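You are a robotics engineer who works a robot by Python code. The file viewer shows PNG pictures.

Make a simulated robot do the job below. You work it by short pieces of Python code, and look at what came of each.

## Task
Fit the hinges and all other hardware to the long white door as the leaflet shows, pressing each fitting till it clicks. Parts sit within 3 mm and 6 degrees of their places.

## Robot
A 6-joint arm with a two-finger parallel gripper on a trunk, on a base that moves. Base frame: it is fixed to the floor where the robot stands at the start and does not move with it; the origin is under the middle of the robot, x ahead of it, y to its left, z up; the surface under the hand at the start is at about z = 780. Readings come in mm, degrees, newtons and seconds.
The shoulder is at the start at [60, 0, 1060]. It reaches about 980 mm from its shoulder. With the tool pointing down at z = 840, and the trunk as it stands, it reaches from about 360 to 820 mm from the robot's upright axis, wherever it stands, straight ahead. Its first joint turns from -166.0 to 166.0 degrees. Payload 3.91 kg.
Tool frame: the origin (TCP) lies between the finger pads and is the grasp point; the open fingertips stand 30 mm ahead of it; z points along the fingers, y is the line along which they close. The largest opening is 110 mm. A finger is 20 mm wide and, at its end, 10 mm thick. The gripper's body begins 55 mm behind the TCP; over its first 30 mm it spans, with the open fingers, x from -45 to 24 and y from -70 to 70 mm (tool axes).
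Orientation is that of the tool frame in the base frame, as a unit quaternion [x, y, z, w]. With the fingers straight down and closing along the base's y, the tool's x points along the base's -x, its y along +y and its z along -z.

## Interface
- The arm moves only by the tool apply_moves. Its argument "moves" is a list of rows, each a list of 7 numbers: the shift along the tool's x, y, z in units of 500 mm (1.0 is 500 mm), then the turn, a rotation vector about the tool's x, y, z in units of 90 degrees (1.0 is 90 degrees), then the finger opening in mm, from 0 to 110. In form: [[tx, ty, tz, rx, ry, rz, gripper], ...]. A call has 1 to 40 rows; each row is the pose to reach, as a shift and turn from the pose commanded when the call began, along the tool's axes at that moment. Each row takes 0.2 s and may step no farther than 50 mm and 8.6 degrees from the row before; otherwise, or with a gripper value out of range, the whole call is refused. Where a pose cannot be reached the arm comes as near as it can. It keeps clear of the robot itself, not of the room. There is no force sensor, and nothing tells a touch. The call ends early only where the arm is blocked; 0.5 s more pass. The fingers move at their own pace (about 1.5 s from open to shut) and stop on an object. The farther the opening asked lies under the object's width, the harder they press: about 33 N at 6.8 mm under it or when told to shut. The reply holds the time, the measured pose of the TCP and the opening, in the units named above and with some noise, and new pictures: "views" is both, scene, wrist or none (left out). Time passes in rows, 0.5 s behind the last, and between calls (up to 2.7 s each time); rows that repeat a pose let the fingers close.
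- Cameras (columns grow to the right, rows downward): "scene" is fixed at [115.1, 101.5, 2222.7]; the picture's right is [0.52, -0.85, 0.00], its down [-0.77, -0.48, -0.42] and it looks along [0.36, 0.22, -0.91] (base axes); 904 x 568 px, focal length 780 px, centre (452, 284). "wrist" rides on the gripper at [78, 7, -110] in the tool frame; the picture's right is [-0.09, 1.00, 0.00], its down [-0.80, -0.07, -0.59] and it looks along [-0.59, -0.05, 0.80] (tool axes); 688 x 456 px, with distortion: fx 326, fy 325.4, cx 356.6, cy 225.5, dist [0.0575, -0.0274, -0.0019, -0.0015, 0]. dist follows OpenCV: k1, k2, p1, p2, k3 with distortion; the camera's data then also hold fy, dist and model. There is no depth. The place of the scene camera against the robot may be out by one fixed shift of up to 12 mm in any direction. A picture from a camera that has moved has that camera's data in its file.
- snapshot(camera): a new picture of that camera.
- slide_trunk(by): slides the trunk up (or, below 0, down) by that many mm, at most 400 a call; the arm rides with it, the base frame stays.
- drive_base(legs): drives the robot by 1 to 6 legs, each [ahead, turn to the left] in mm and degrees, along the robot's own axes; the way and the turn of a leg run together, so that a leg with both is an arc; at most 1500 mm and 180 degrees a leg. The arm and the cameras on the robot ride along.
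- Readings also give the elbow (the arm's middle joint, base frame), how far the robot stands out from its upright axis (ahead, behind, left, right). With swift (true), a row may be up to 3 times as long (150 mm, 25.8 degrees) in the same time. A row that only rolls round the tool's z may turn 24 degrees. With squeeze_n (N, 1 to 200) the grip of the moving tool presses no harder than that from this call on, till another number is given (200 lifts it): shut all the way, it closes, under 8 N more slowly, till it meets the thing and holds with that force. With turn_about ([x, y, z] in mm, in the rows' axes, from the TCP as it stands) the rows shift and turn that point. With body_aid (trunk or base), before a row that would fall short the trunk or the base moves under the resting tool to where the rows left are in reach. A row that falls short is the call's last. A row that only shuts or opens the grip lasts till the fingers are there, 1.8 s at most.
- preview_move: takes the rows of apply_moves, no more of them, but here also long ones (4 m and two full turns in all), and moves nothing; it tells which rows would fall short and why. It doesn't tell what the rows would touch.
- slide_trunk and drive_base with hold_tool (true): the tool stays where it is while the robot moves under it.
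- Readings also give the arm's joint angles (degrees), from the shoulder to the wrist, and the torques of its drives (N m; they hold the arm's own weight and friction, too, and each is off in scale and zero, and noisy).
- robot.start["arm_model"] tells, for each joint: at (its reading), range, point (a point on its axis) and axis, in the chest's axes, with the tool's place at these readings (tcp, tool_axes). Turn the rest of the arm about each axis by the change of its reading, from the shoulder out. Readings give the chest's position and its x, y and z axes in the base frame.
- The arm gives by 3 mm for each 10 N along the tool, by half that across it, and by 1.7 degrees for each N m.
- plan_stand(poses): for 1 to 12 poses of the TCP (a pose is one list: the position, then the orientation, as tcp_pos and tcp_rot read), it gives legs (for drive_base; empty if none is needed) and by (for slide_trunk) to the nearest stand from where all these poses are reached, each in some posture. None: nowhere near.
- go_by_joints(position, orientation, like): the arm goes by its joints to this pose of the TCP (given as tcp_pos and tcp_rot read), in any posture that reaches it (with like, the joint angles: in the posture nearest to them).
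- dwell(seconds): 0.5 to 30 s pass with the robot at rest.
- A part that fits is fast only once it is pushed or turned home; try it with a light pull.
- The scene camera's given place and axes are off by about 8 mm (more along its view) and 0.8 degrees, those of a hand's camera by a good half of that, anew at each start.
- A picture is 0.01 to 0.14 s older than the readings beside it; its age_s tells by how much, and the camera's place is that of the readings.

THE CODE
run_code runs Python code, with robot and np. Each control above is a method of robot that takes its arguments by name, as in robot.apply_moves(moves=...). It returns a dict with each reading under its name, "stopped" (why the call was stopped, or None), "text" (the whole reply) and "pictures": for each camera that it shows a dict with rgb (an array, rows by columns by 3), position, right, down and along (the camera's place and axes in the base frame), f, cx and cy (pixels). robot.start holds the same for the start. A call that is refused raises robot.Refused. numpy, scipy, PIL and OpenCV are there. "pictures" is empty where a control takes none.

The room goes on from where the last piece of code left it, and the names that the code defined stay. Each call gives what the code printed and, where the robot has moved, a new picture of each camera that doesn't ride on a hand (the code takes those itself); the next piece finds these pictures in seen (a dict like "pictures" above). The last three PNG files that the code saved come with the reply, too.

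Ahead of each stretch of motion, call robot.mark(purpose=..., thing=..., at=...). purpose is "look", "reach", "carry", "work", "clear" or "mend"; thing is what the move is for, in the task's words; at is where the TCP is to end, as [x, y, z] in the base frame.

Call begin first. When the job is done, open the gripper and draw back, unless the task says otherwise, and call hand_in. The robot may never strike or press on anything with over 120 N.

Request:
begin()

```text
The code runs in /workdir/runs/start0.
clock: 0.0
tcp_pos: [488.5, -96.1, 1070.5]
tcp_rot: [0.0, 1.0, 0.0, 0.0]
gripper_width: 110.1
joint angles: [12.5, 10.4, 0.0, 113.0, 0.0, 56.7, -12.5]
joint torques: [1.15, -14.8, -1.21, -9.58, 0.04, 0.05, 0.29]
elbow: [168.0, -26.1, 1449.6]
trunk travel left (down, up): [-485.0, 125.0]
robot x, y, heading: [-2.8, 3.4, -0.0]
stands out: [540.0, 260.0, 263.0, 263.0]
chest position: [-0.3, 0.2, 1061.1]
chest axes: [[1.0, 0.0, -0.0001], [0.0, 1.0, 0.0], [0.0001, 0.0, 1.0]]
at 0 s; pictures: scene
```

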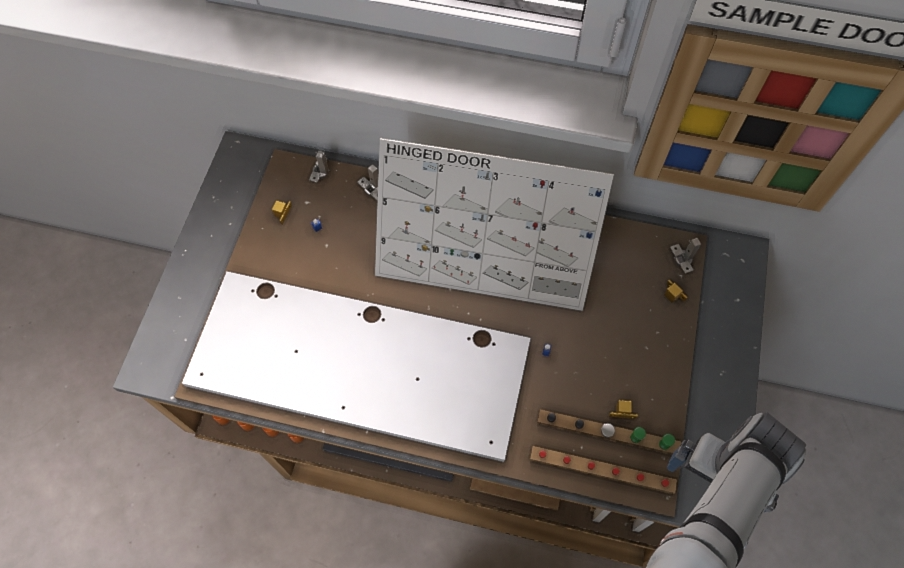

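```python
from PIL import Image
import cv2, os
print(robot.start.keys())
print(robot.start['arm_model'])
print(robot.start['text'])
s=robot.snapshot(camera='scene'); w=robot.snapshot(camera='wrist')
print(s['text']); print(w['text'])
S0=s['pictures']['scene']; W0=w['pictures']['wrist']
print({k:v for k,v in S0.items() if k!='rgb'})
print({k:v for k,v in W0.items() if k!='rgb'})
def crop(im,box,z,name):
    a=Image.fromarray(im).crop(box); a=a.resize((int(a.width*z),int(a.height*z)),Image.LANCZOS); a.save(name)
crop(S0['rgb'],(365,130,625,320),5,'a.png')
crop(W0['rgb'],(0,0,688,456),2,'b.png')
```

```text
dict_keys(['stopped', 'text', 'clock', 'tcp_pos', 'tcp_rot', 'gripper_width', 'joint angles', 'joint torques', 'elbow', 'trunk travel left (down, up)', 'robot x, y, heading', 'stands out', 'chest position', 'chest axes', 'pictures', 'arm_model'])
{'at': [12.55, 10.38, 0.0, 112.97, -0.01, 56.66, -12.54], 'range': [[-164.0, 164.0], [-84.0, 118.0], [0.0, 0.0], [2.0, 147.0], [-164.0, 164.0], [-115.0, 115.0], [-172.0, 172.0]], 'point': [[59.9, 0.0, -159.8], [59.9, 0.0, 0.2], [81.0, -4.7, 118.2], [166.5, -23.8, 386.8], [283.3, -49.8, 353.3], [488.5, -95.4, 215.0], [488.5, -95.4, 145.0]], 'axis': [[0.0001, 0.0, -1.0], [0.2172, 0.9761, 0.0], [0.0, 0.0, 0.0], [0.2172, 0.9761, 0.0], [0.8154, -0.1815, -0.5496], [0.2172, 0.9761, 0.0], [0.0, 0.0, -1.0]], 'slides': [False, False, False, False, False, False, False], 'tcp': [488.5, -95.4, 10.0], 'tool_axes': [[-1.0, 0.0001, 0.0], [0.0001, 1.0, 0.0], [0.0, 0.0, -1.0]]}
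clock: 0.0
tcp_pos: [488.5, -96.1, 1070.5]
tcp_rot: [0.0, 1.0, 0.0, 0.0]
gripper_width: 110.1
joint angles: [12.5, 10.4, 0.0, 113.0, 0.0, 56.7, -12.5]
joint torques: [1.15, -14.8, -1.21, -9.58, 0.04, 0.05, 0.29]
elbow: [168.0, -26.1, 1449.6]
trunk travel left (down, up): [-485.0, 125.0]
robot x, y, heading: [-2.8, 3.4, -0.0]
stands out: [540.0, 260.0, 263.0, 263.0]
chest position: [-0.3, 0.2, 1061.1]
chest axes: [[1.0, 0.0, -0.0001], [0.0, 1.0, 0.0], [0.0001, 0.0, 1.0]]
taken
taken
{'position': array([ 115.1,  101.5, 2222.7]), 'right': array([ 0.5233, -0.8521,  0.    ]), 'down': array([-0.774 , -0.4753, -0.4183]), 'along': array([ 0.3565,  0.2189, -0.9083]), 'f': 780.3, 'cx': 452.0, 'cy': 284.0, 'age_s': 0.08}
{'position': array([ 410. ,  -89.1, 1178.5]), 'right': array([ 8.92e-02,  9.96e-01, -4.00e-04]), 'down': array([ 0.8011, -0.0715,  0.5942]), 'along': array([ 0.5918, -0.0533, -0.8043]), 'f': 326.0, 'cx': 356.6, 'cy': 225.5, 'fy': 325.4, 'dist': array([ 0.0575, -0.0274, -0.0019, -0.0015,  0.    ]), 'model': 'radial', 'age_s': 0.107}
at 0 s; pictures: a.png, b.png
```

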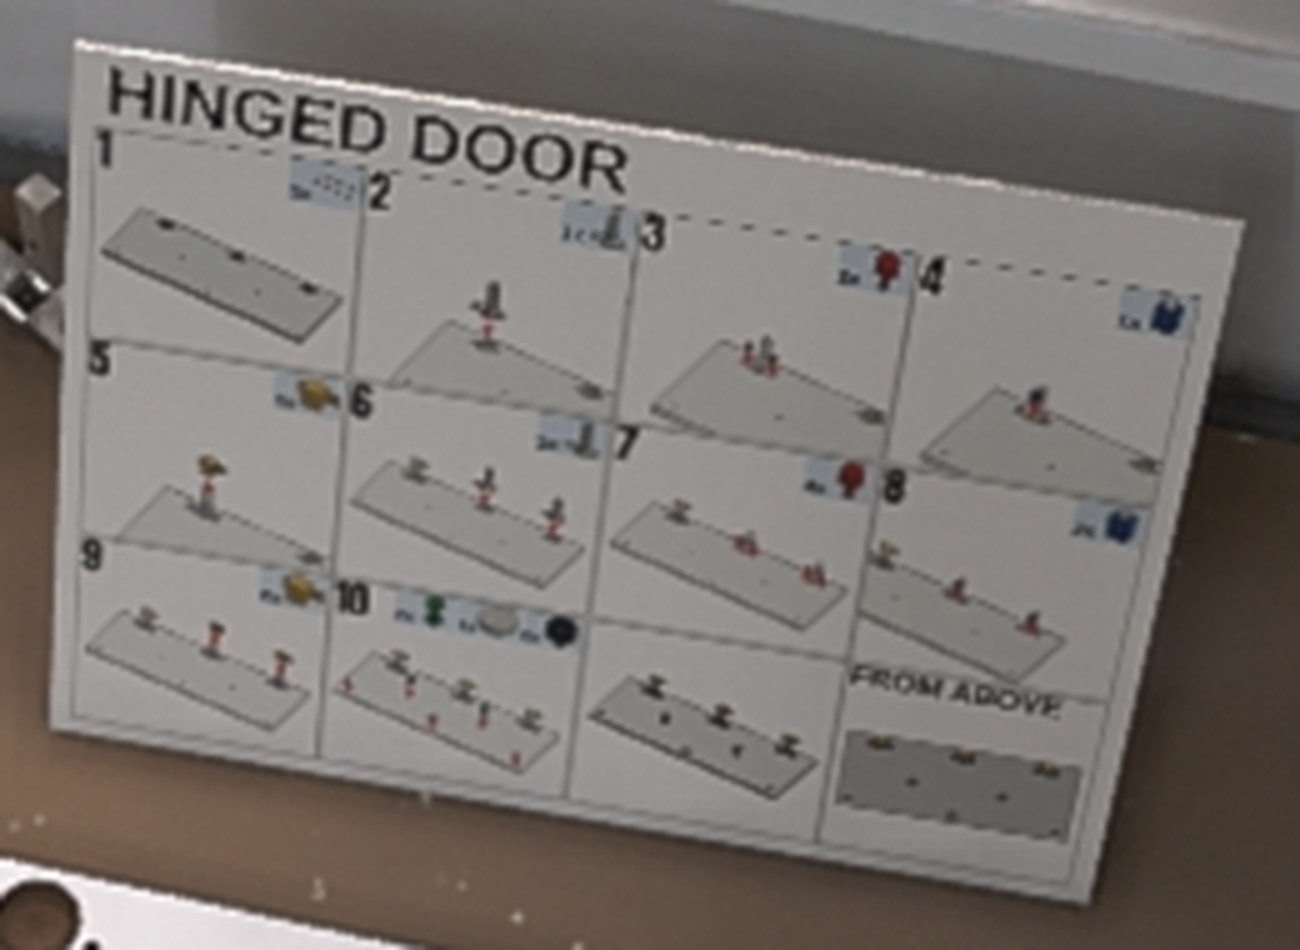

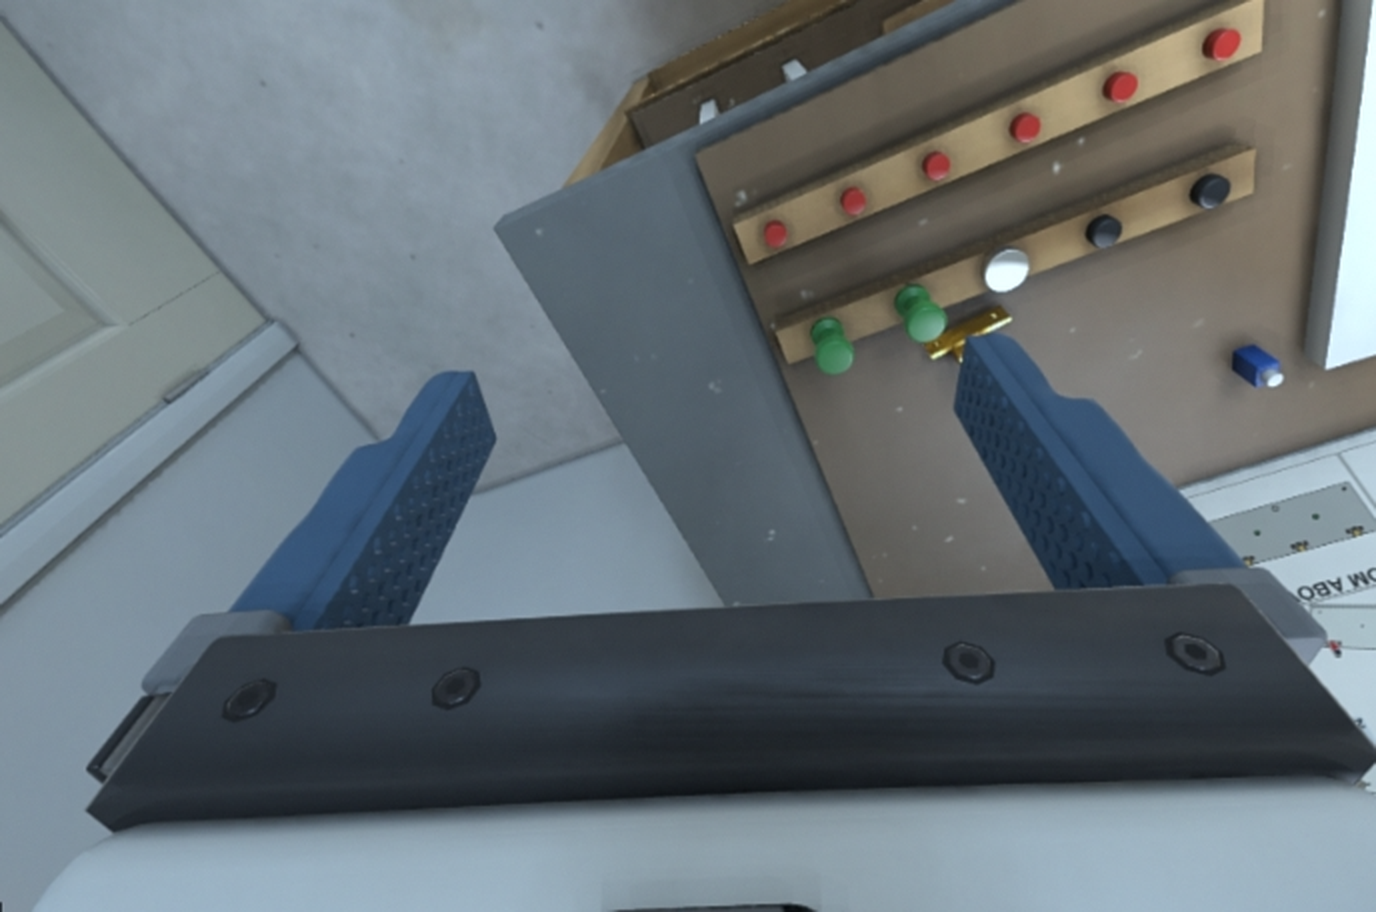

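```python
def avg(cam,n=8):
    ps=[robot.snapshot(camera=cam)['pictures'][cam] for i in range(n)]
    p=dict(ps[-1]); p['rgb']=np.clip(np.mean([q['rgb'].astype(float) for q in ps],0)+.5,0,255).astype(np.uint8); return p
S0=avg('scene',12)
crop(S0['rgb'],(255,135,405,245),8,'a.png')
crop(S0['rgb'],(520,220,730,510),4,'b.png')
crop(S0['rgb'],(170,255,550,475),4,'c.png')
print(robot.snapshot(camera='scene')['text'])
```

```text
taken
at 0 s; pictures: a.png, b.png, c.png
```

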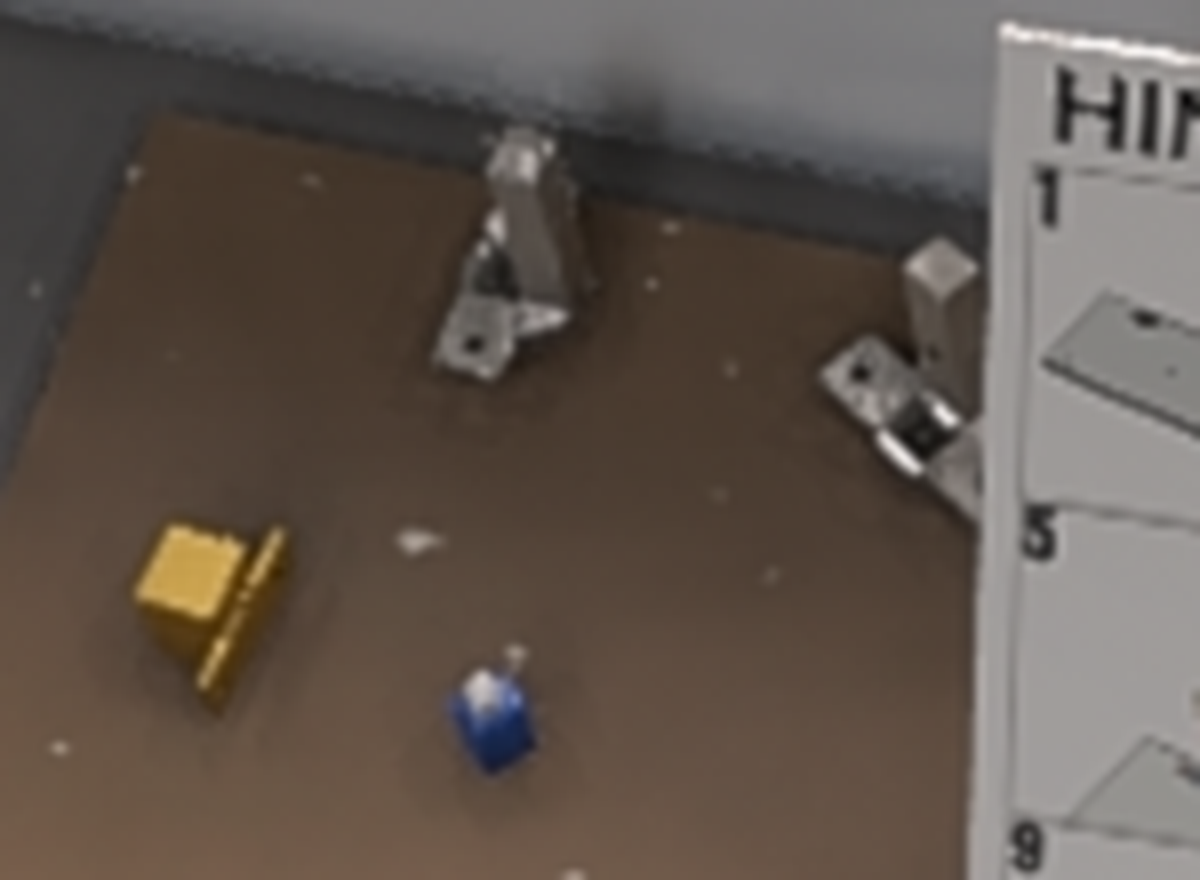

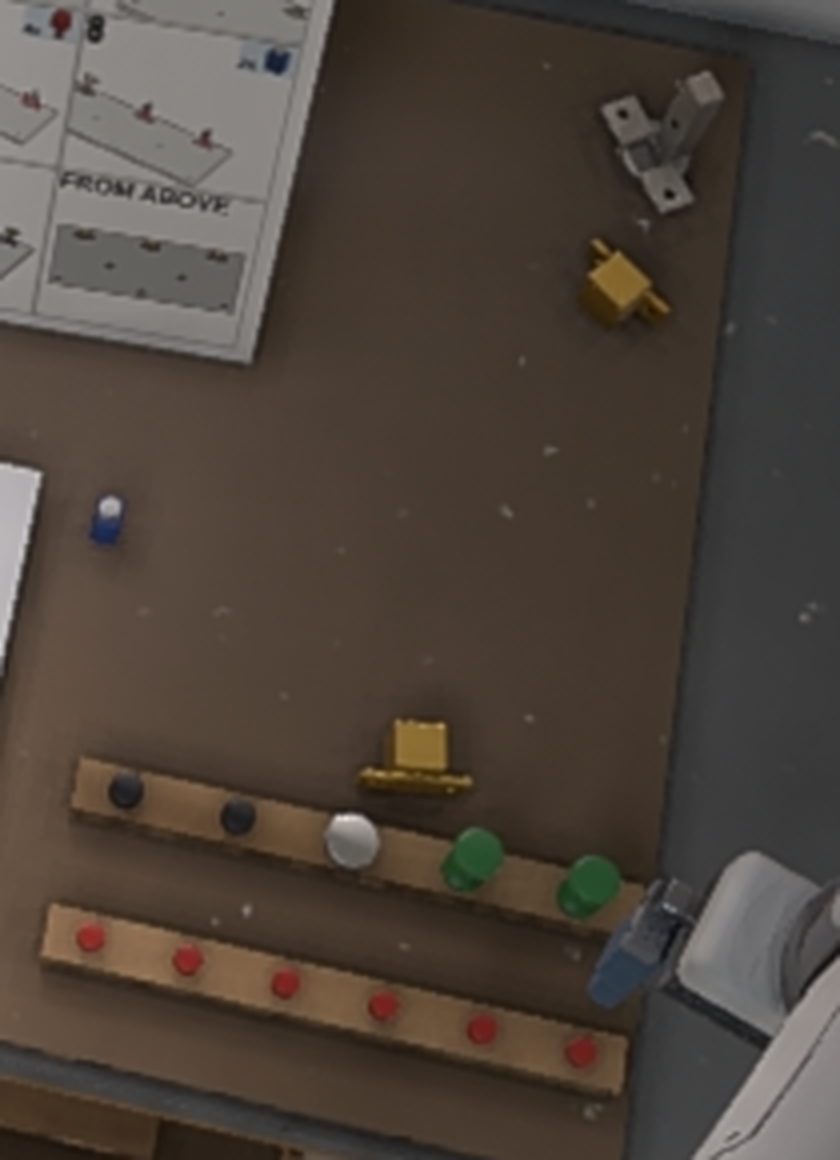

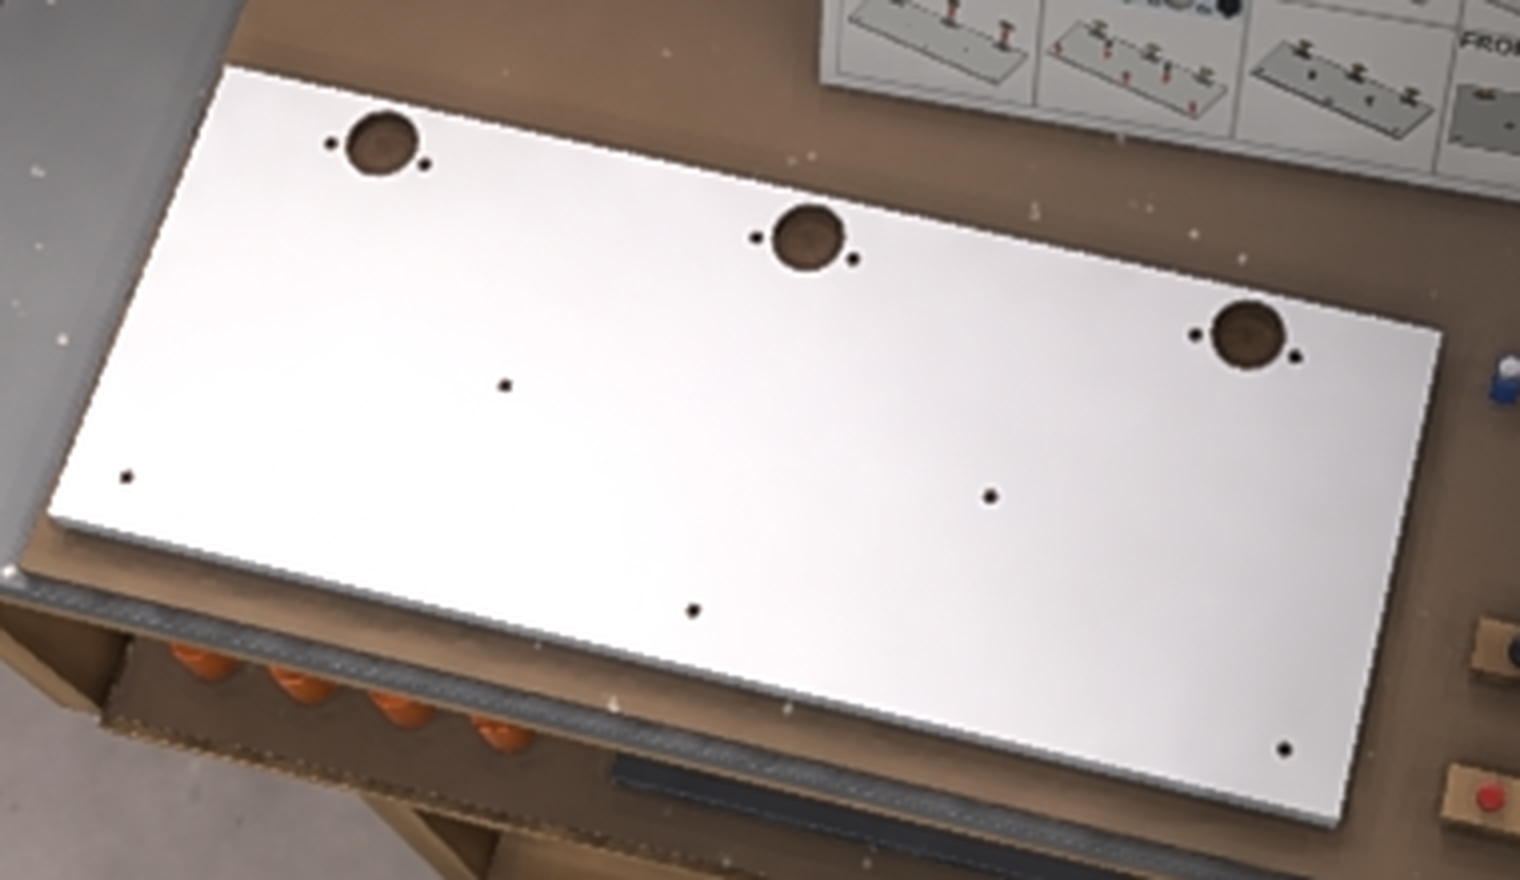

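```python
from scipy.spatial.transform import Rotation as Rot
np.set_printoptions(precision=1,suppress=True,linewidth=160)
def ray(p,u,v):
    if 'dist' in p and p.get('dist') is not None:
        K=np.array([[p['f'],0,p['cx']],[0,p['fy'],p['cy']],[0,0,1]])
        x,y=cv2.undistortPointsIter(np.array([[[u,v]]],float),K,np.array(p['dist'],float),None,None,(3,50,1e-9))[0,0]
    else:
        x,y=(u-p['cx'])/p['f'],(v-p['cy'])/p['f']
    d=x*np.array(p['right'])+y*np.array(p['down'])+np.array(p['along'])
    return np.array(p['position'],float),d/np.linalg.norm(d)
def onz(p,u,v,z):
    o,d=ray(p,u,v); return o+d*(z-o[2])/d[2]
def proj(p,X):
    X=np.atleast_2d(np.array(X,float))-p['position']
    c=np.stack([X@p['right'],X@p['down'],X@p['along']],1)
    x,y=c[:,0]/c[:,2],c[:,1]/c[:,2]
    if 'dist' in p and p.get('dist') is not None:
        k1,k2,p1,p2,k3=p['dist']; r2=x*x+y*y; k=1+k1*r2+k2*r2*r2
        x,y=x*k+2*p1*x*y+p2*(r2+2*x*x), y*k+p1*(r2+2*y*y)+2*p2*x*y
        return np.stack([x*p['f']+p['cx'],y*p['fy']+p['cy']],1)
    return np.stack([x*p['f']+p['cx'],y*p['f']+p['cy']],1)
pts={'doorFL':(226.5,272,800),'doorFR':(530.3,337.8,800),'doorNR':(504.3,460.5,800),'doorNL':(182,384,800),
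'cup1':(265.5,291,800),'cup2':(372,314.5,800),'cup3':(482,339,800),
'h1':(296,351.3,800),'h2':(417.5,379,800),'h3':(201.5,374.2,800),'h4':(343.2,407.5,800),'h5':(491,442.2,800),
'tabNL':(114,388,780),'tabFL':(226,131,780),'tabFR':(770,238,780),'tabNR':(749,540,780),
'hingeA':(318,171,790),'hingeB':(370.5,189,790),'hingeC':(682,259,790),'goldA':(279,206.5,810),'goldB':(675,290,810),'goldC':(625,406,810),
'blueA':(317,227,790),'blueB':(546.5,352,790),'red1':(542.7,454.3,810),'red6':(665.3,483,810),'blk1':(551.5,417.5,810),'white':(608,430,810),'grn2':(668,440,830),
'leafBL':(375,275.5,780),'leafBR':(583,310,780)}
for k,(u,v,z) in pts.items(): print(k,onz(S0,u,v,z))
```

```text
doorFL [457.7 846.8 800. ]
doorFR [655.  254.3 800. ]
doorNR [422.2 178.5 800. ]
doorNL [227.9 771.3 800. ]
cup1 [465.3 754.  800. ]
cup2 [534.5 544.1 800. ]
cup3 [603.7 333.1 800. ]
h1 [394.  626.2 800. ]
h2 [469.8 396.2 800. ]
h3 [262.4 752.1 800. ]
h4 [350.2 484.7 800. ]
h5 [438.5 216.  800. ]
tabNL [155.  886.6 780. ]
tabFL [ 737.9 1077.3  780. ]
tabFR [1119.8  -62.3  780. ]
tabNR [ 531.5 -259.1  780. ]
hingeA [755.2 835.1 790. ]
hingeB [777.  712.7 790. ]
hingeC [972.5  74.2 790. ]
goldA [632.3 843.1 810. ]
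goldB [890.2  57.7 810. ]
goldC [625.1  37.2 810. ]
blueA [641.5 756.1 790. ]
blueB [649.5 214.2 790. ]
red1 [466.2 124.3 810. ]
red6 [535.7 -86.7 810. ]
blk1 [534.4 143.2 810. ]
white [568.   43.7 810. ]
grn2 [601.8 -55.8 830. ]
leafBL [615.2 593.4 780. ]
leafBR [769.9 195.4 780. ]
at 0 s; pictures: none, as the robot has not moved
```

```python
TH=np.radians(18.2)
A=np.array([np.cos(TH),np.sin(TH),0]); L=np.array([-np.sin(TH),np.cos(TH),0]); Z=np.array([0,0,1.])
M=np.stack([A,L,Z],1)
def T(X): return np.array(X,float)@M      # base->bench
def B(X): return np.array(X,float)@M.T    # bench->base
for k,(u,v,z) in pts.items(): print(k,T(onz(S0,u,v,z)))
def onl(p,u,v,l):
    o,d=ray(p,u,v); return o+d*(l-o@L)/(d@L)
def ona(p,u,v,a):
    o,d=ray(p,u,v); return o+d*(a-o@A)/(d@A)
for z in (950,1000,1050,1100):
    print(z,T(onz(S0,380,139,z)),T(onz(S0,613.5,174,z)),'sill',T(onz(S0,200,55,z)),T(onz(S0,632,143,z)))
for z in (100,200,300,400,500):
    print('shelf',z,T(onz(S0,196,436,z)),T(onz(S0,645,543,z)))
def Rt(yaw,tilt=0):
    # tool down; yaw in bench frame (0: camera on robot side, fingers closing along L); tilt: fingers point outward
    return (Rot.from_euler('z',np.degrees(TH)+yaw,degrees=True)*Rot.from_euler('y',-tilt,degrees=True)*Rot.from_quat([0,1,0,0]))
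def P(a,l,z,yaw=0,tilt=0): return list(B([a,l,z]))+list(Rt(yaw,tilt).as_quat())
print(Rt(0,20).as_matrix())
for ps in ([P(978,558,840)],[P(960,435,840)],[P(947,-233,840)],[P(978,558,840),P(677,571,840),P(482,-27,820),P(864,604,810)],[P(1000,400,840)],[P(1030,400,840)]):
    print(robot.plan_stand(poses=ps)['text'])
```

```text
doorFL [699.3 661.5 800. ]
doorFR [701.7  37.  800. ]
doorNR [456.8  37.7 800. ]
doorNL [457.3 661.5 800. ]
cup1 [677.5 571.  800. ]
cup2 [677.7 350.  800. ]
cup3 [677.5 127.8 800. ]
h1 [569.8 471.8 800. ]
h2 [570.  229.7 800. ]
h3 [484.2 632.6 800. ]
h4 [484.1 351.1 800. ]
h5 [484.   68.3 800. ]
tabNL [424.2 793.9 780. ]
tabFL [1037.5  793.   780. ]
tabFR [1044.3 -409.   780. ]
tabNR [ 423.9 -412.2  780. ]
hingeA [978.2 557.4 790. ]
hingeB [960.7 434.4 790. ]
hingeC [ 947.  -233.2  790. ]
goldA [864.1 603.5 810. ]
goldB [ 863.7 -223.2  810. ]
goldC [ 605.4 -159.9  810. ]
blueA [845.6 517.9 790. ]
blueB [683.9   0.6 790. ]
red1 [481.7 -27.5 810. ]
red6 [ 481.8 -249.7  810. ]
blk1 [552.4 -30.9 810. ]
white [ 553.2 -135.9  810. ]
grn2 [ 554.2 -240.9  830. ]
leafBL [769.8 371.6 780. ]
leafBR [792.4 -54.9 780. ]
950 [983.7 405.8 950. ] [1009.3  -52.2  950. ] sill [1099.8  825.8  950. ] [1088.6  -77.   950. ]
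1000 [ 950.6  392.2 1000. ] [ 975.2  -47.8 1000. ] sill [1062.2  795.7 1000. ] [1051.4  -71.6 1000. ]
1050 [ 917.5  378.7 1050. ] [ 941.1  -43.3 1050. ] sill [1024.5  765.7 1050. ] [1014.2  -66.2 1050. ]
1100 [ 884.4  365.1 1100. ] [ 907.   -38.9 1100. ] sill [ 986.8  735.6 1100. ] [ 977.   -60.8 1100. ]
shelf 100 [482.3 864.6 100. ] [ 487.3 -372.7  100. ]
shelf 200 [466.2 826.7 200. ] [ 471.  -352.3  200. ]
shelf 300 [450.1 788.8 300. ] [ 454.7 -331.9  300. ]
shelf 400 [434.  750.9 400. ] [ 438.4 -311.4  400. ]
shelf 500 [418. 713. 500.] [ 422.1 -291.   500. ]
[[-0.9 -0.3  0.3]
 [-0.3  0.9  0.1]
 [-0.3  0.  -0.9]]
legs: [[0.0, 82.4], [1135.0, 0.0], [0.0, -82.4]]
by: 0.0
legs: [[0.0, 75.1], [1164.3, 0.0], [0.0, -75.1]]
by: 0.0
legs: [[0.0, -35.0], [915.5, 0.0], [0.0, 35.0]]
by: 0.0
legs: None
by: None
legs: [[0.0, 71.6], [1185.9, 0.0], [0.0, -56.6]]
by: 0.0
legs: [[0.0, 71.6], [1185.9, 0.0], [0.0, -56.6]]
by: 0.0
at 0 s; pictures: scene
```

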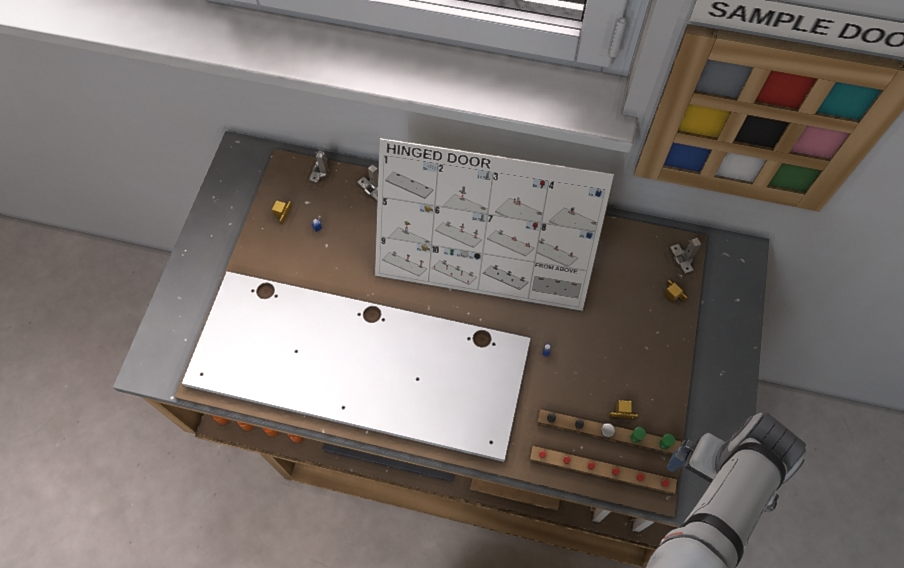

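```python
def legs_end(legs,x=0,y=0,h=0):
    h=np.radians(h)
    for d,t in legs:
        t=np.radians(t)
        if abs(t)<1e-6: x+=d*np.cos(h); y+=d*np.sin(h)
        else:
            r=d/t; x+=r*(np.sin(h+t)-np.sin(h)); y-=r*(np.cos(h+t)-np.cos(h))
        h+=t
    return x,y,np.degrees(h)
for l in (200,500):
  for a in (820,850,880,900,920,940,960,980):
    r=robot.plan_stand(poses=[P(a,l,840)])
    if r['legs'] is None: print(a,l,None); continue
    x,y,h=legs_end(r['legs'])
    print(a,l,T([x,y,0])[:2],round(h-18.2,1),r['by'])
for tl in (15,25,35):
    r=robot.plan_stand(poses=[P(978,558,840,0,tl)])
    x,y,h=legs_end(r['legs']); print(tl,T([x,y,0])[:2],round(h-18.2,1),r['by'])
```

```text
820 200 [141.4 190.4] -3.2 0.0
850 200 [141.4 190.4] -3.2 0.0
880 200 [141.4 190.4] -3.2 0.0
900 200 [141.4 190.4] -3.2 0.0
920 200 [141.4 190.4] -3.2 0.0
940 200 None
960 200 None
980 200 None
820 500 [140.6 427.5] -3.2 0.0
850 500 [140.6 427.5] -3.2 0.0
880 500 [140.6 427.5] -3.2 0.0
900 500 [ 494.  1021.9] -18.2 0.0
920 500 [565.  998.6] -18.2 0.0
940 500 [565.  998.6] -18.2 0.0
960 500 [565.  998.6] -18.2 0.0
980 500 [565.  998.6] -18.2 0.0
15 [399.5 974. ] -18.2 0.0
25 [399.5 974. ] -18.2 0.0
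35 [140.6 427.5] -3.2 0.0
at 0 s; pictures: scene
```

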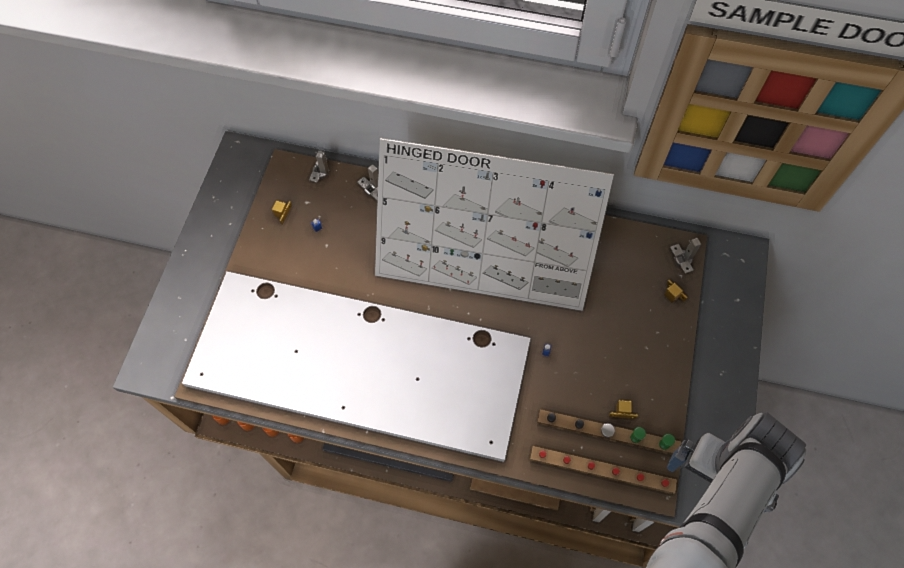

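```python
def state(n=6):
    rs=[robot.snapshot(camera='wrist') for i in range(n)]
    return rs
r=robot.snapshot(camera='wrist'); print(r.keys())
W0=avg('wrist',8)
ww={'red6':(775.5,234),'red1':(1222,44),'blk1':(1212,191),'white':(1007,270),'grn2':(834,356),'bluetop':(1273,378),'doorFR':(1326,368),'tabNR':(497,229)}
ss={'red6':(665.4,483),'red1':(542.6,454.3),'blk1':(551.5,417.4),'white':(608,430),'grn2':(668.7,440),'bluetop':(547.5,346.5),'doorFR':(530.3,337.8)}
def tri(rays):
    Am=np.zeros((3,3)); b=np.zeros(3)
    for o,d in rays:
        Pm=np.eye(3)-np.outer(d,d); Am+=Pm; b+=Pm@o
    X=np.linalg.solve(Am,b)
    return X,[round(float(np.linalg.norm(np.cross(X-o,d))),2) for o,d in rays]
for k,(u,v) in ww.items():
    u=u/2-.25;v=v/2-.25
    print(k,T(onz(W0,u,v,800)),T(onz(W0,u,v,780)),end=' ')
    if k in ss:
        X,e=tri([ray(W0,u,v),ray(S0,*ss[k])]); print(T(X),e)
    print()
```

```text
dict_keys(['stopped', 'text', 'taken', 'pictures'])
red6 [ 489.4 -229.1  800. ] [ 496.2 -230.   780. ] [ 454.2 -225.7  912.9] [3.07, 3.07]

red1 [491.   -0.3 800. ] [497.8  11.  780. ] [474.4 -25.4 844.8] [1.18, 1.18]

blk1 [564.   -3.3 800. ] [574.7   7.8 780. ] [541.3 -28.2 844.6] [1.15, 1.15]

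white [ 564.5 -111.   800. ] [ 575.2 -105.7  780. ] [ 536.6 -127.7  857.5] [3.04, 3.04]

grn2 [ 578.4 -221.2  800. ] [ 589.9 -221.6  780. ] [ 533.5 -224.3  886.8] [6.51, 6.51]

bluetop [708.6  34.9 800. ] [726.9  48.  780. ] [671.8   4.9 844. ] [3.32, 3.32]

doorFR [713.8  65.3 800. ] [732.4  80.  780. ] [685.5  39.3 834.1] [3.11, 3.11]

tabNR [ 424.6 -374.4  800. ] [ 427.9 -383.   780. ]
at 0 s; pictures: none, as the robot has not moved
```

```python
LOG=[]
def show(r):
    print('stopped',r['stopped'],'| tcp',T(r['tcp_pos']),'w',r['gripper_width'],'| j',r['joint angles'],'| base',T(list(r['robot x, y, heading'][:2])+[0])[:2],round(r['robot x, y, heading'][2]-18.2,1),'chest',T(r['chest position']),'t',r['clock'])
legs=[[0,104.2],[398,0],[150,-86],[14,0]]
x,y,h=legs_end(legs); print(T([x,y,0]),h)
robot.mark(purpose='reach',thing='hinge',at=list(B([630,395,1070])))
r=robot.drive_base(legs=legs); show(r); print(r['text'])
cur=r
W1=avg('wrist',4); crop(W1['rgb'][::-1,::-1],(0,0,688,456),2,'a.png')
```

```text
[141.5 490.    0. ] 18.2
stopped None | tcp [ 620.8  387.7 1070.2] w 110.1 | j [12.6, 10.5, 0.0, 112.8, 0.1, 56.8, -12.7] | base [141.2 506.2] -2.5 chest [ 136.4  506.  1060.6] t 11.7
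clock: 11.7
tcp_pos: [468.7, 562.2, 1070.2]
tcp_rot: [-0.136, 0.991, 0.001, 0.0]
gripper_width: 110.1
joint angles: [12.6, 10.5, 0.0, 112.8, 0.1, 56.8, -12.7]
joint torques: [0.21, -13.94, -1.14, -9.05, -0.1, -0.17, 0.26]
elbow: [141.2, 548.6, 1447.8]
trunk travel left (down, up): [-485.0, 125.0]
robot x, y, heading: [-24.0, 525.0, 15.7]
stands out: [539.0, 260.0, 263.0, 263.0]
chest position: [-28.5, 523.3, 1060.6]
chest axes: [[0.9628, 0.27, 0.0014], [-0.27, 0.9628, 0.0002], [-0.0013, -0.0006, 1.0]]
at 12 s; pictures: scene, a.png
```

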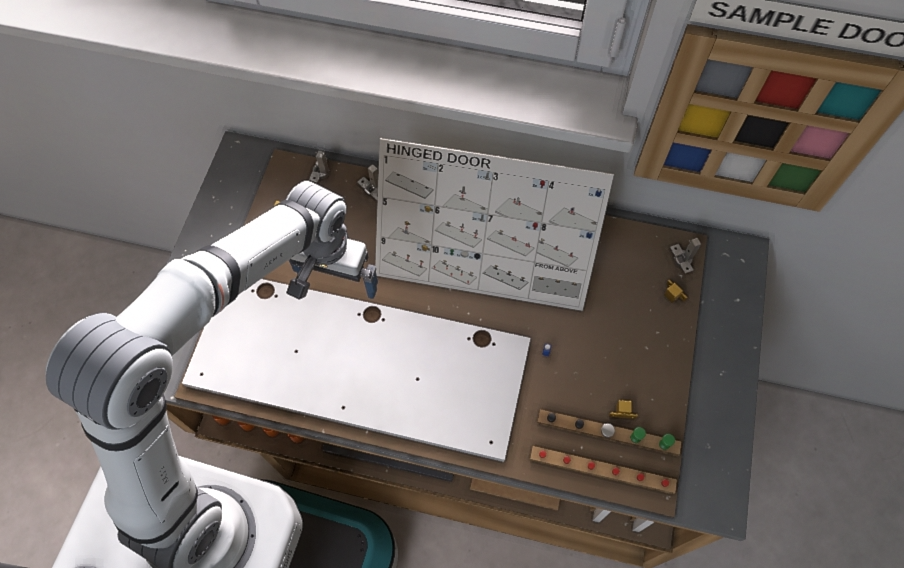

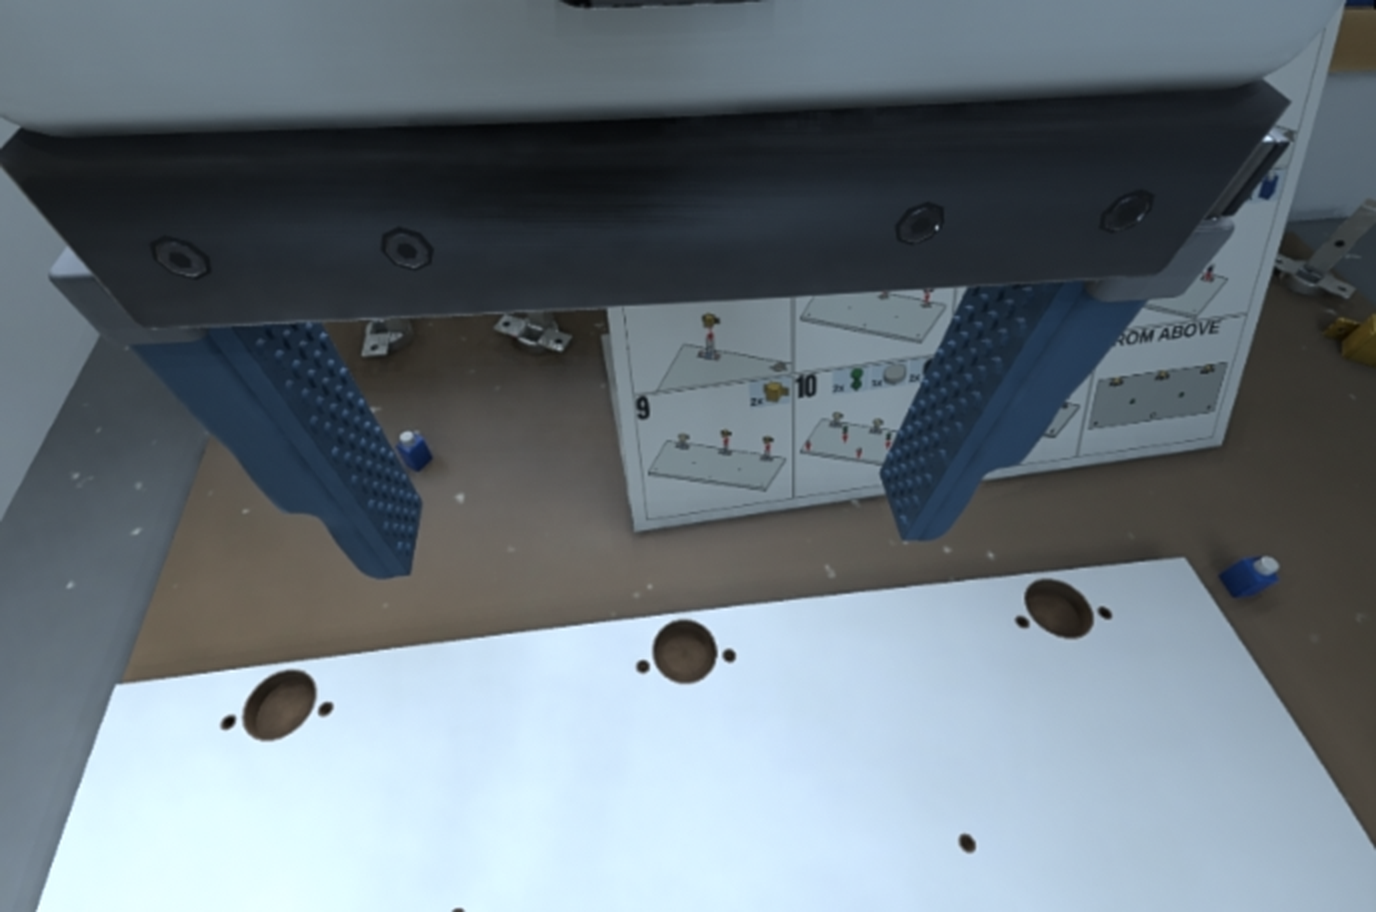

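```python
ps=[robot.snapshot(camera='wrist')['pictures']['wrist'] for i in range(12)]
print(np.array([p['position'] for p in ps]).std(0)*10, np.array([p['along'] for p in ps]).std(0)*1e4)
W1=avg('wrist',16)
im=np.ascontiguousarray(W1['rgb'][::-1,::-1])
crop(im,(300,140,480,270),7,'a.png'); crop(im,(500,80,688,240),7,'b.png'); crop(im,(160,140,300,250),8,'c.png')
```

```text
[0. 0. 0.] [0. 0. 0.]
at 12 s; pictures: a.png, b.png, c.png
```

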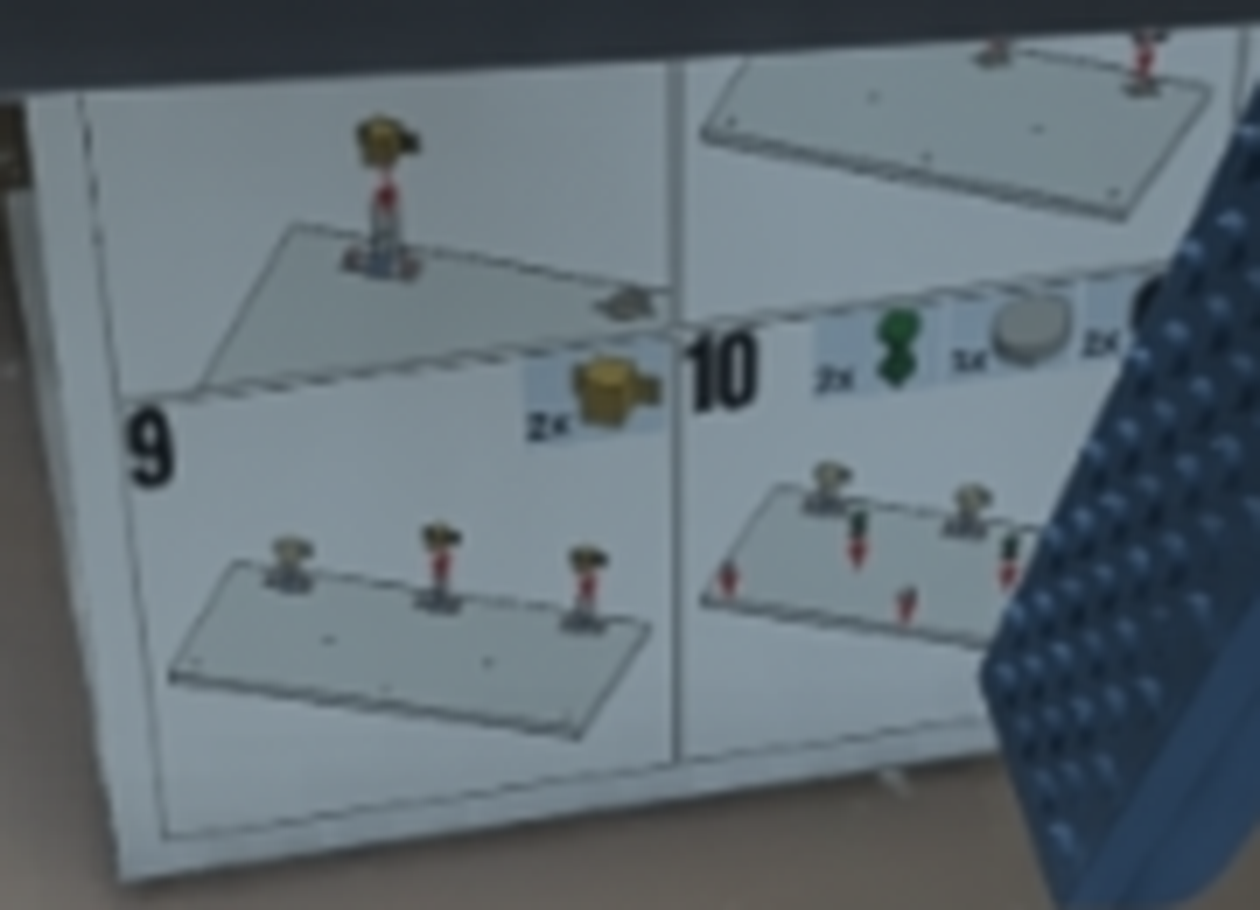

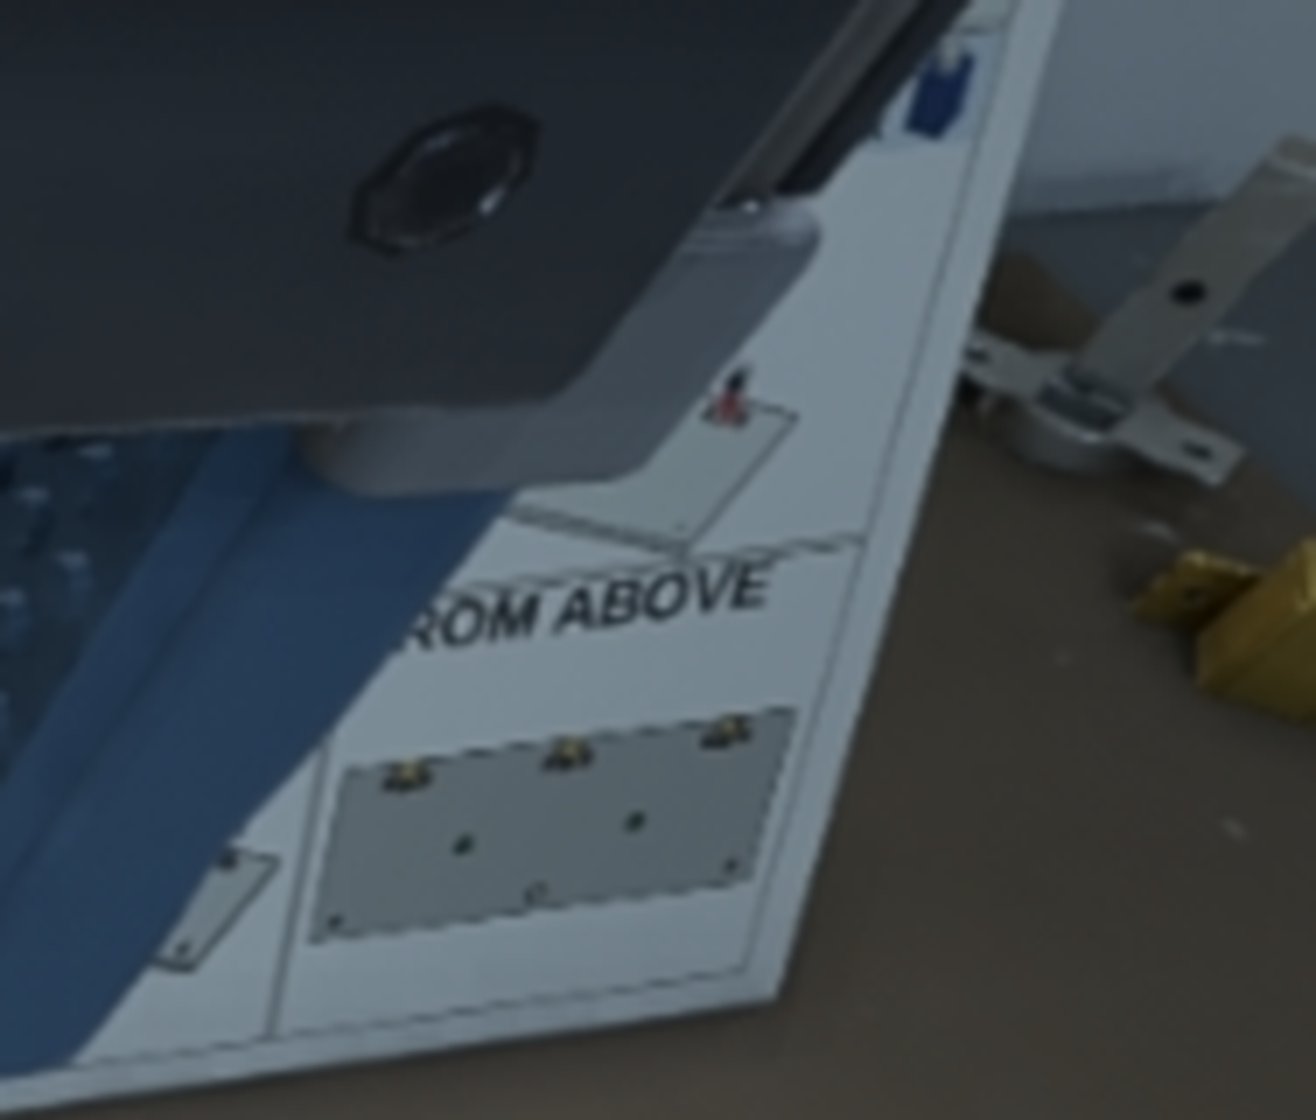

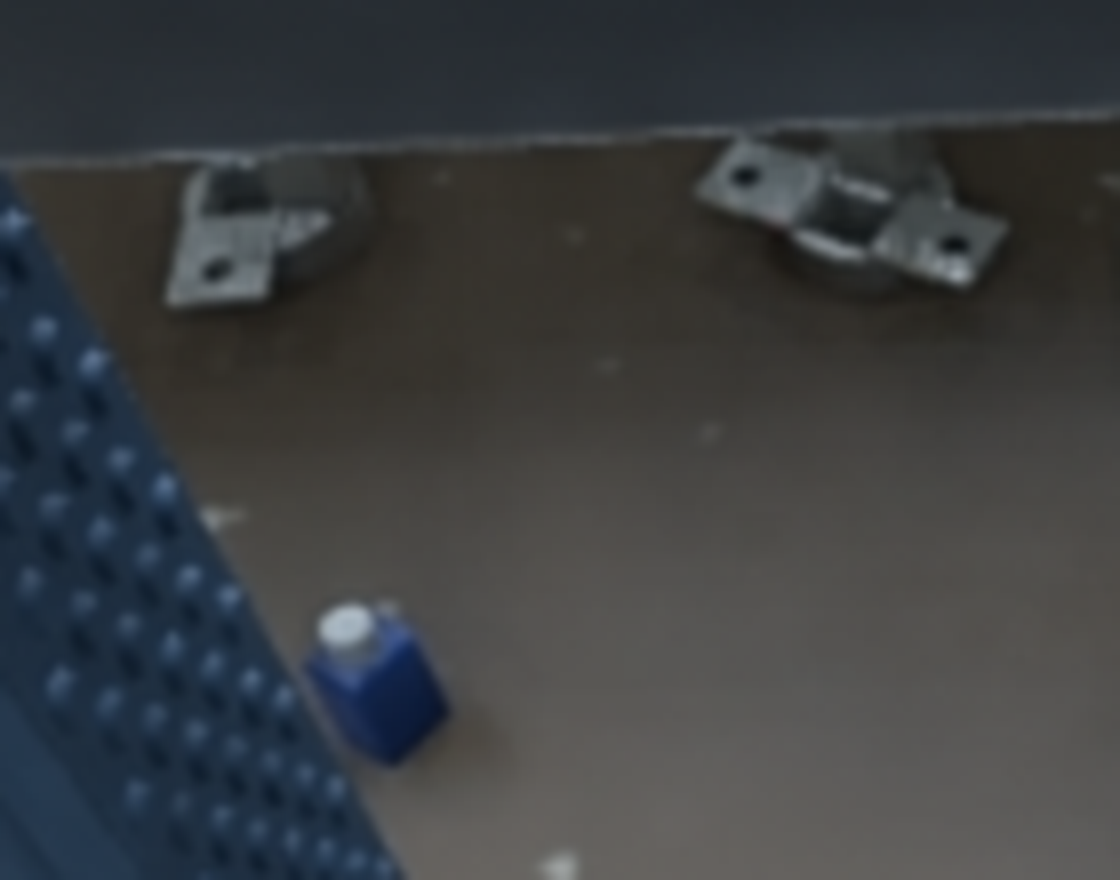

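```python
from scipy.spatial.transform import Slerp
print(np.abs(ps[0]['rgb'].astype(int)-ps[1]['rgb']).mean())
def fl(u,v,z=1,ox=0,oy=0):  # flipped, zoomed picture coords -> raw pixel
    return 687-(ox+(u+.5)/z-.5), 455-(oy+(v+.5)/z-.5)
for k,(u,v,z) in {'leafBL':(637,532,782),'leafBR':(1222,445,782),'cup1':(280,705,800),'cup2':(685,651,800),'cup3':(1058,608,800),'h2':(967,843,800),'FL':(117,685,800),'FR':(1185,558,800),'hA':(374,347,795),'hB1':(506,324,795),'hB2':(559,341,795),'blue':(406,437,810)}.items():
    print(k,T(onz(W1,*fl(u,v,2),z)))
# commanded pose, kept in the bench frame
Rm=Rot.from_matrix(M)
def Rb(yaw,tilt=0,lean=0):
    return Rot.from_euler('z',yaw,degrees=True)*Rot.from_euler('y',-tilt,degrees=True)*Rot.from_euler('x',lean,degrees=True)*Rot.from_quat([0,1,0,0])
def meas(r): return T(r['tcp_pos']), Rm.inv()*Rot.from_quat(r['tcp_rot'])
CP,CR=meas(cur); CG=110.
def rows_for(wps,p0,R0,g0,smooth=True):
    # wps: (pos,Rot,grip,speed mm/row). Straight legs, corners rounded by the servo lag.
    out=[]; p,R,g=np.array(p0,float),R0,g0
    for w in wps:
        p1,R1,g1,sp=np.array(w[0],float),w[1],w[2],w[3]
        ang=np.degrees((R.inv()*R1).magnitude())
        n=int(max(1,np.ceil(np.linalg.norm(p1-p)/sp-1e-6),np.ceil(ang/8.2-1e-6), w[4] if len(w)>4 else 1))
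        sl=Slerp([0,1],Rot.concatenate([R,R1]))
        for i in range(1,n+1):
            out.append((p+(p1-p)*i/n, sl(i/n), g1))
        p,R,g=p1,R1,g1
    return out
def enc(poses,p0,R0):
    return [list(map(float,list(R0.inv().apply(p-p0)/500)+list((R0.inv()*R).as_rotvec(degrees=True)/90)+[g])) for p,R,g in poses]
def prev(wps):
    po=rows_for(wps,CP,CR,CG)
    if len(po)>40: po=[po[int(round(i))] for i in np.linspace(0,len(po)-1,40)]
    r=robot.preview_move(moves=enc(po,CP,CR)); print(len(po),r['text']); return r
def go(wps,views='none',quiet=False,**kw):
    global CP,CR,CG,cur
    po=rows_for(wps,CP,CR,CG)
    while po:
        ch,po=po[:40],po[40:]
        r=robot.apply_moves(moves=enc(ch,CP,CR),views=views,**kw); cur=r
        if r['stopped']:
            print('STOPPED',r['text']); CP,CR=meas(r); CG=ch[-1][2]; return r
        CP,CR,CG=ch[-1]
    mp,mR=meas(r)
    LOG.append((CP.copy(),CR,mp,mR,r['gripper_width'],r['joint torques'],r['joint angles']))
    if not quiet: print('cmd',CP,'dev',np.round(mp-CP,2).tolist(),'rot',np.round((mR*CR.inv()).as_rotvec(degrees=True),2).tolist(),'w',r['gripper_width'],'j',r['joint angles'],'t',r['clock'])
    return r
# nominal hand-eye
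p_,R_=np.array(cur['tcp_pos']),Rot.from_quat(cur['tcp_rot'])
HEp=R_.inv().apply(W1['position']-p_); HER=R_.inv().as_matrix()@np.stack([W1['right'],W1['down'],W1['along']],1)
print(np.round(HEp,2).tolist(),np.round(HER,4).tolist())
```

```text
10.121799775601795
leafBL [772.9 386.4 782. ]
leafBR [792.6 -55.1 782. ]
cup1 [679.2 596.  800. ]
cup2 [678.5 367.5 800. ]
cup3 [677.5 139.1 800. ]
h2 [566.5 244.1 800. ]
FL [703.7 688.8 800. ]
FR [700.1  44.6 800. ]
hA [971.2 584.8 795. ]
hB1 [985.9 476.6 795. ]
hB2 [958.9 432.2 795. ]
blue [856.9 543.3 810. ]
[79.35, 7.47, -108.81] [[-0.0848, -0.801, -0.5926], [0.9964, -0.0683, -0.0502], [-0.0004, -0.5947, 0.804]]
at 12 s; pictures: none, as the robot has not moved
```

```python
LB=np.array([768,382,785.]); LT=np.array([0.05,-0.9987,0]); LS=np.array([0.536,0.027,0.844]); LN=np.cross(LT,LS); print(LN)
Q=LB+LT*205+LS*178
Rl=Rb(-8,43)
cam=Q+LN*210+np.array([0,15,0])
pl=cam-Rl.apply(HEp); print(Q,cam,pl)
for y in (-65,65): print('tip clearance',(pl+Rl.apply([0,y,30])-LB)@LN)
prev([(pl,Rl,60,40)])
```

```text
[-0.8 -0.   0.5]
[873.7 182.1 935.2] [ 696.6  188.2 1047.9] [ 826.6  162.4 1022.5]
tip clearance 68.95287252171607
tip clearance 48.27004035368993
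8 every row is in reach
at 12 s; pictures: scene
```

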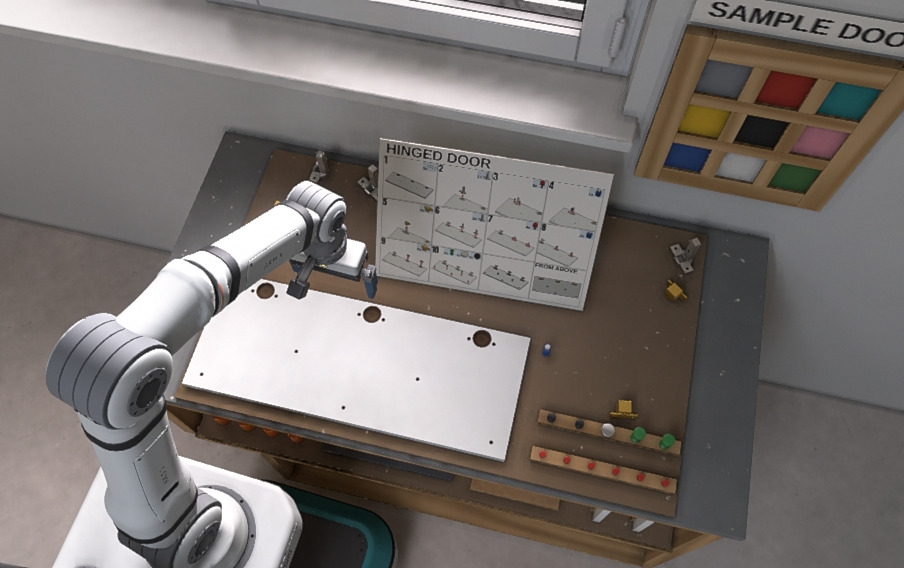

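```python
PICS={}
def shot(name,n=16):
    p=avg('wrist',n); p['cmd']=(CP.copy(),CR); p['meas']=meas(cur); p['w']=cur['gripper_width']; PICS[name]=p
    p['flip']=np.ascontiguousarray(p['rgb'][::-1,::-1]); return p
def view(p,box=(0,0,688,456),z=2,name='a.png',gain=1.35):
    if isinstance(p,str): p=PICS[p]
    im=np.clip(p['flip'].astype(float)*gain,0,255).astype(np.uint8); crop(im,box,z,name)
W1['cmd']=(CP.copy(),CR); W1['meas']=meas(cur); W1['flip']=np.ascontiguousarray(W1['rgb'][::-1,::-1]); PICS['w1']=W1
robot.mark(purpose='look',thing='leaflet',at=list(B(pl)))
go([(pl,Rl,50,40)])
p=shot('leaf'); view(p,gain=1.2)
```

```text
cmd [ 826.6  162.4 1022.5] dev [2.24, 0.05, 0.63] rot [-0.15, 0.05, 0.22] w 49.7 j [30.6, 36.3, 0.0, 89.8, 51.4, 21.7, -68.7] t 13.8
at 14 s; pictures: scene, a.png
```

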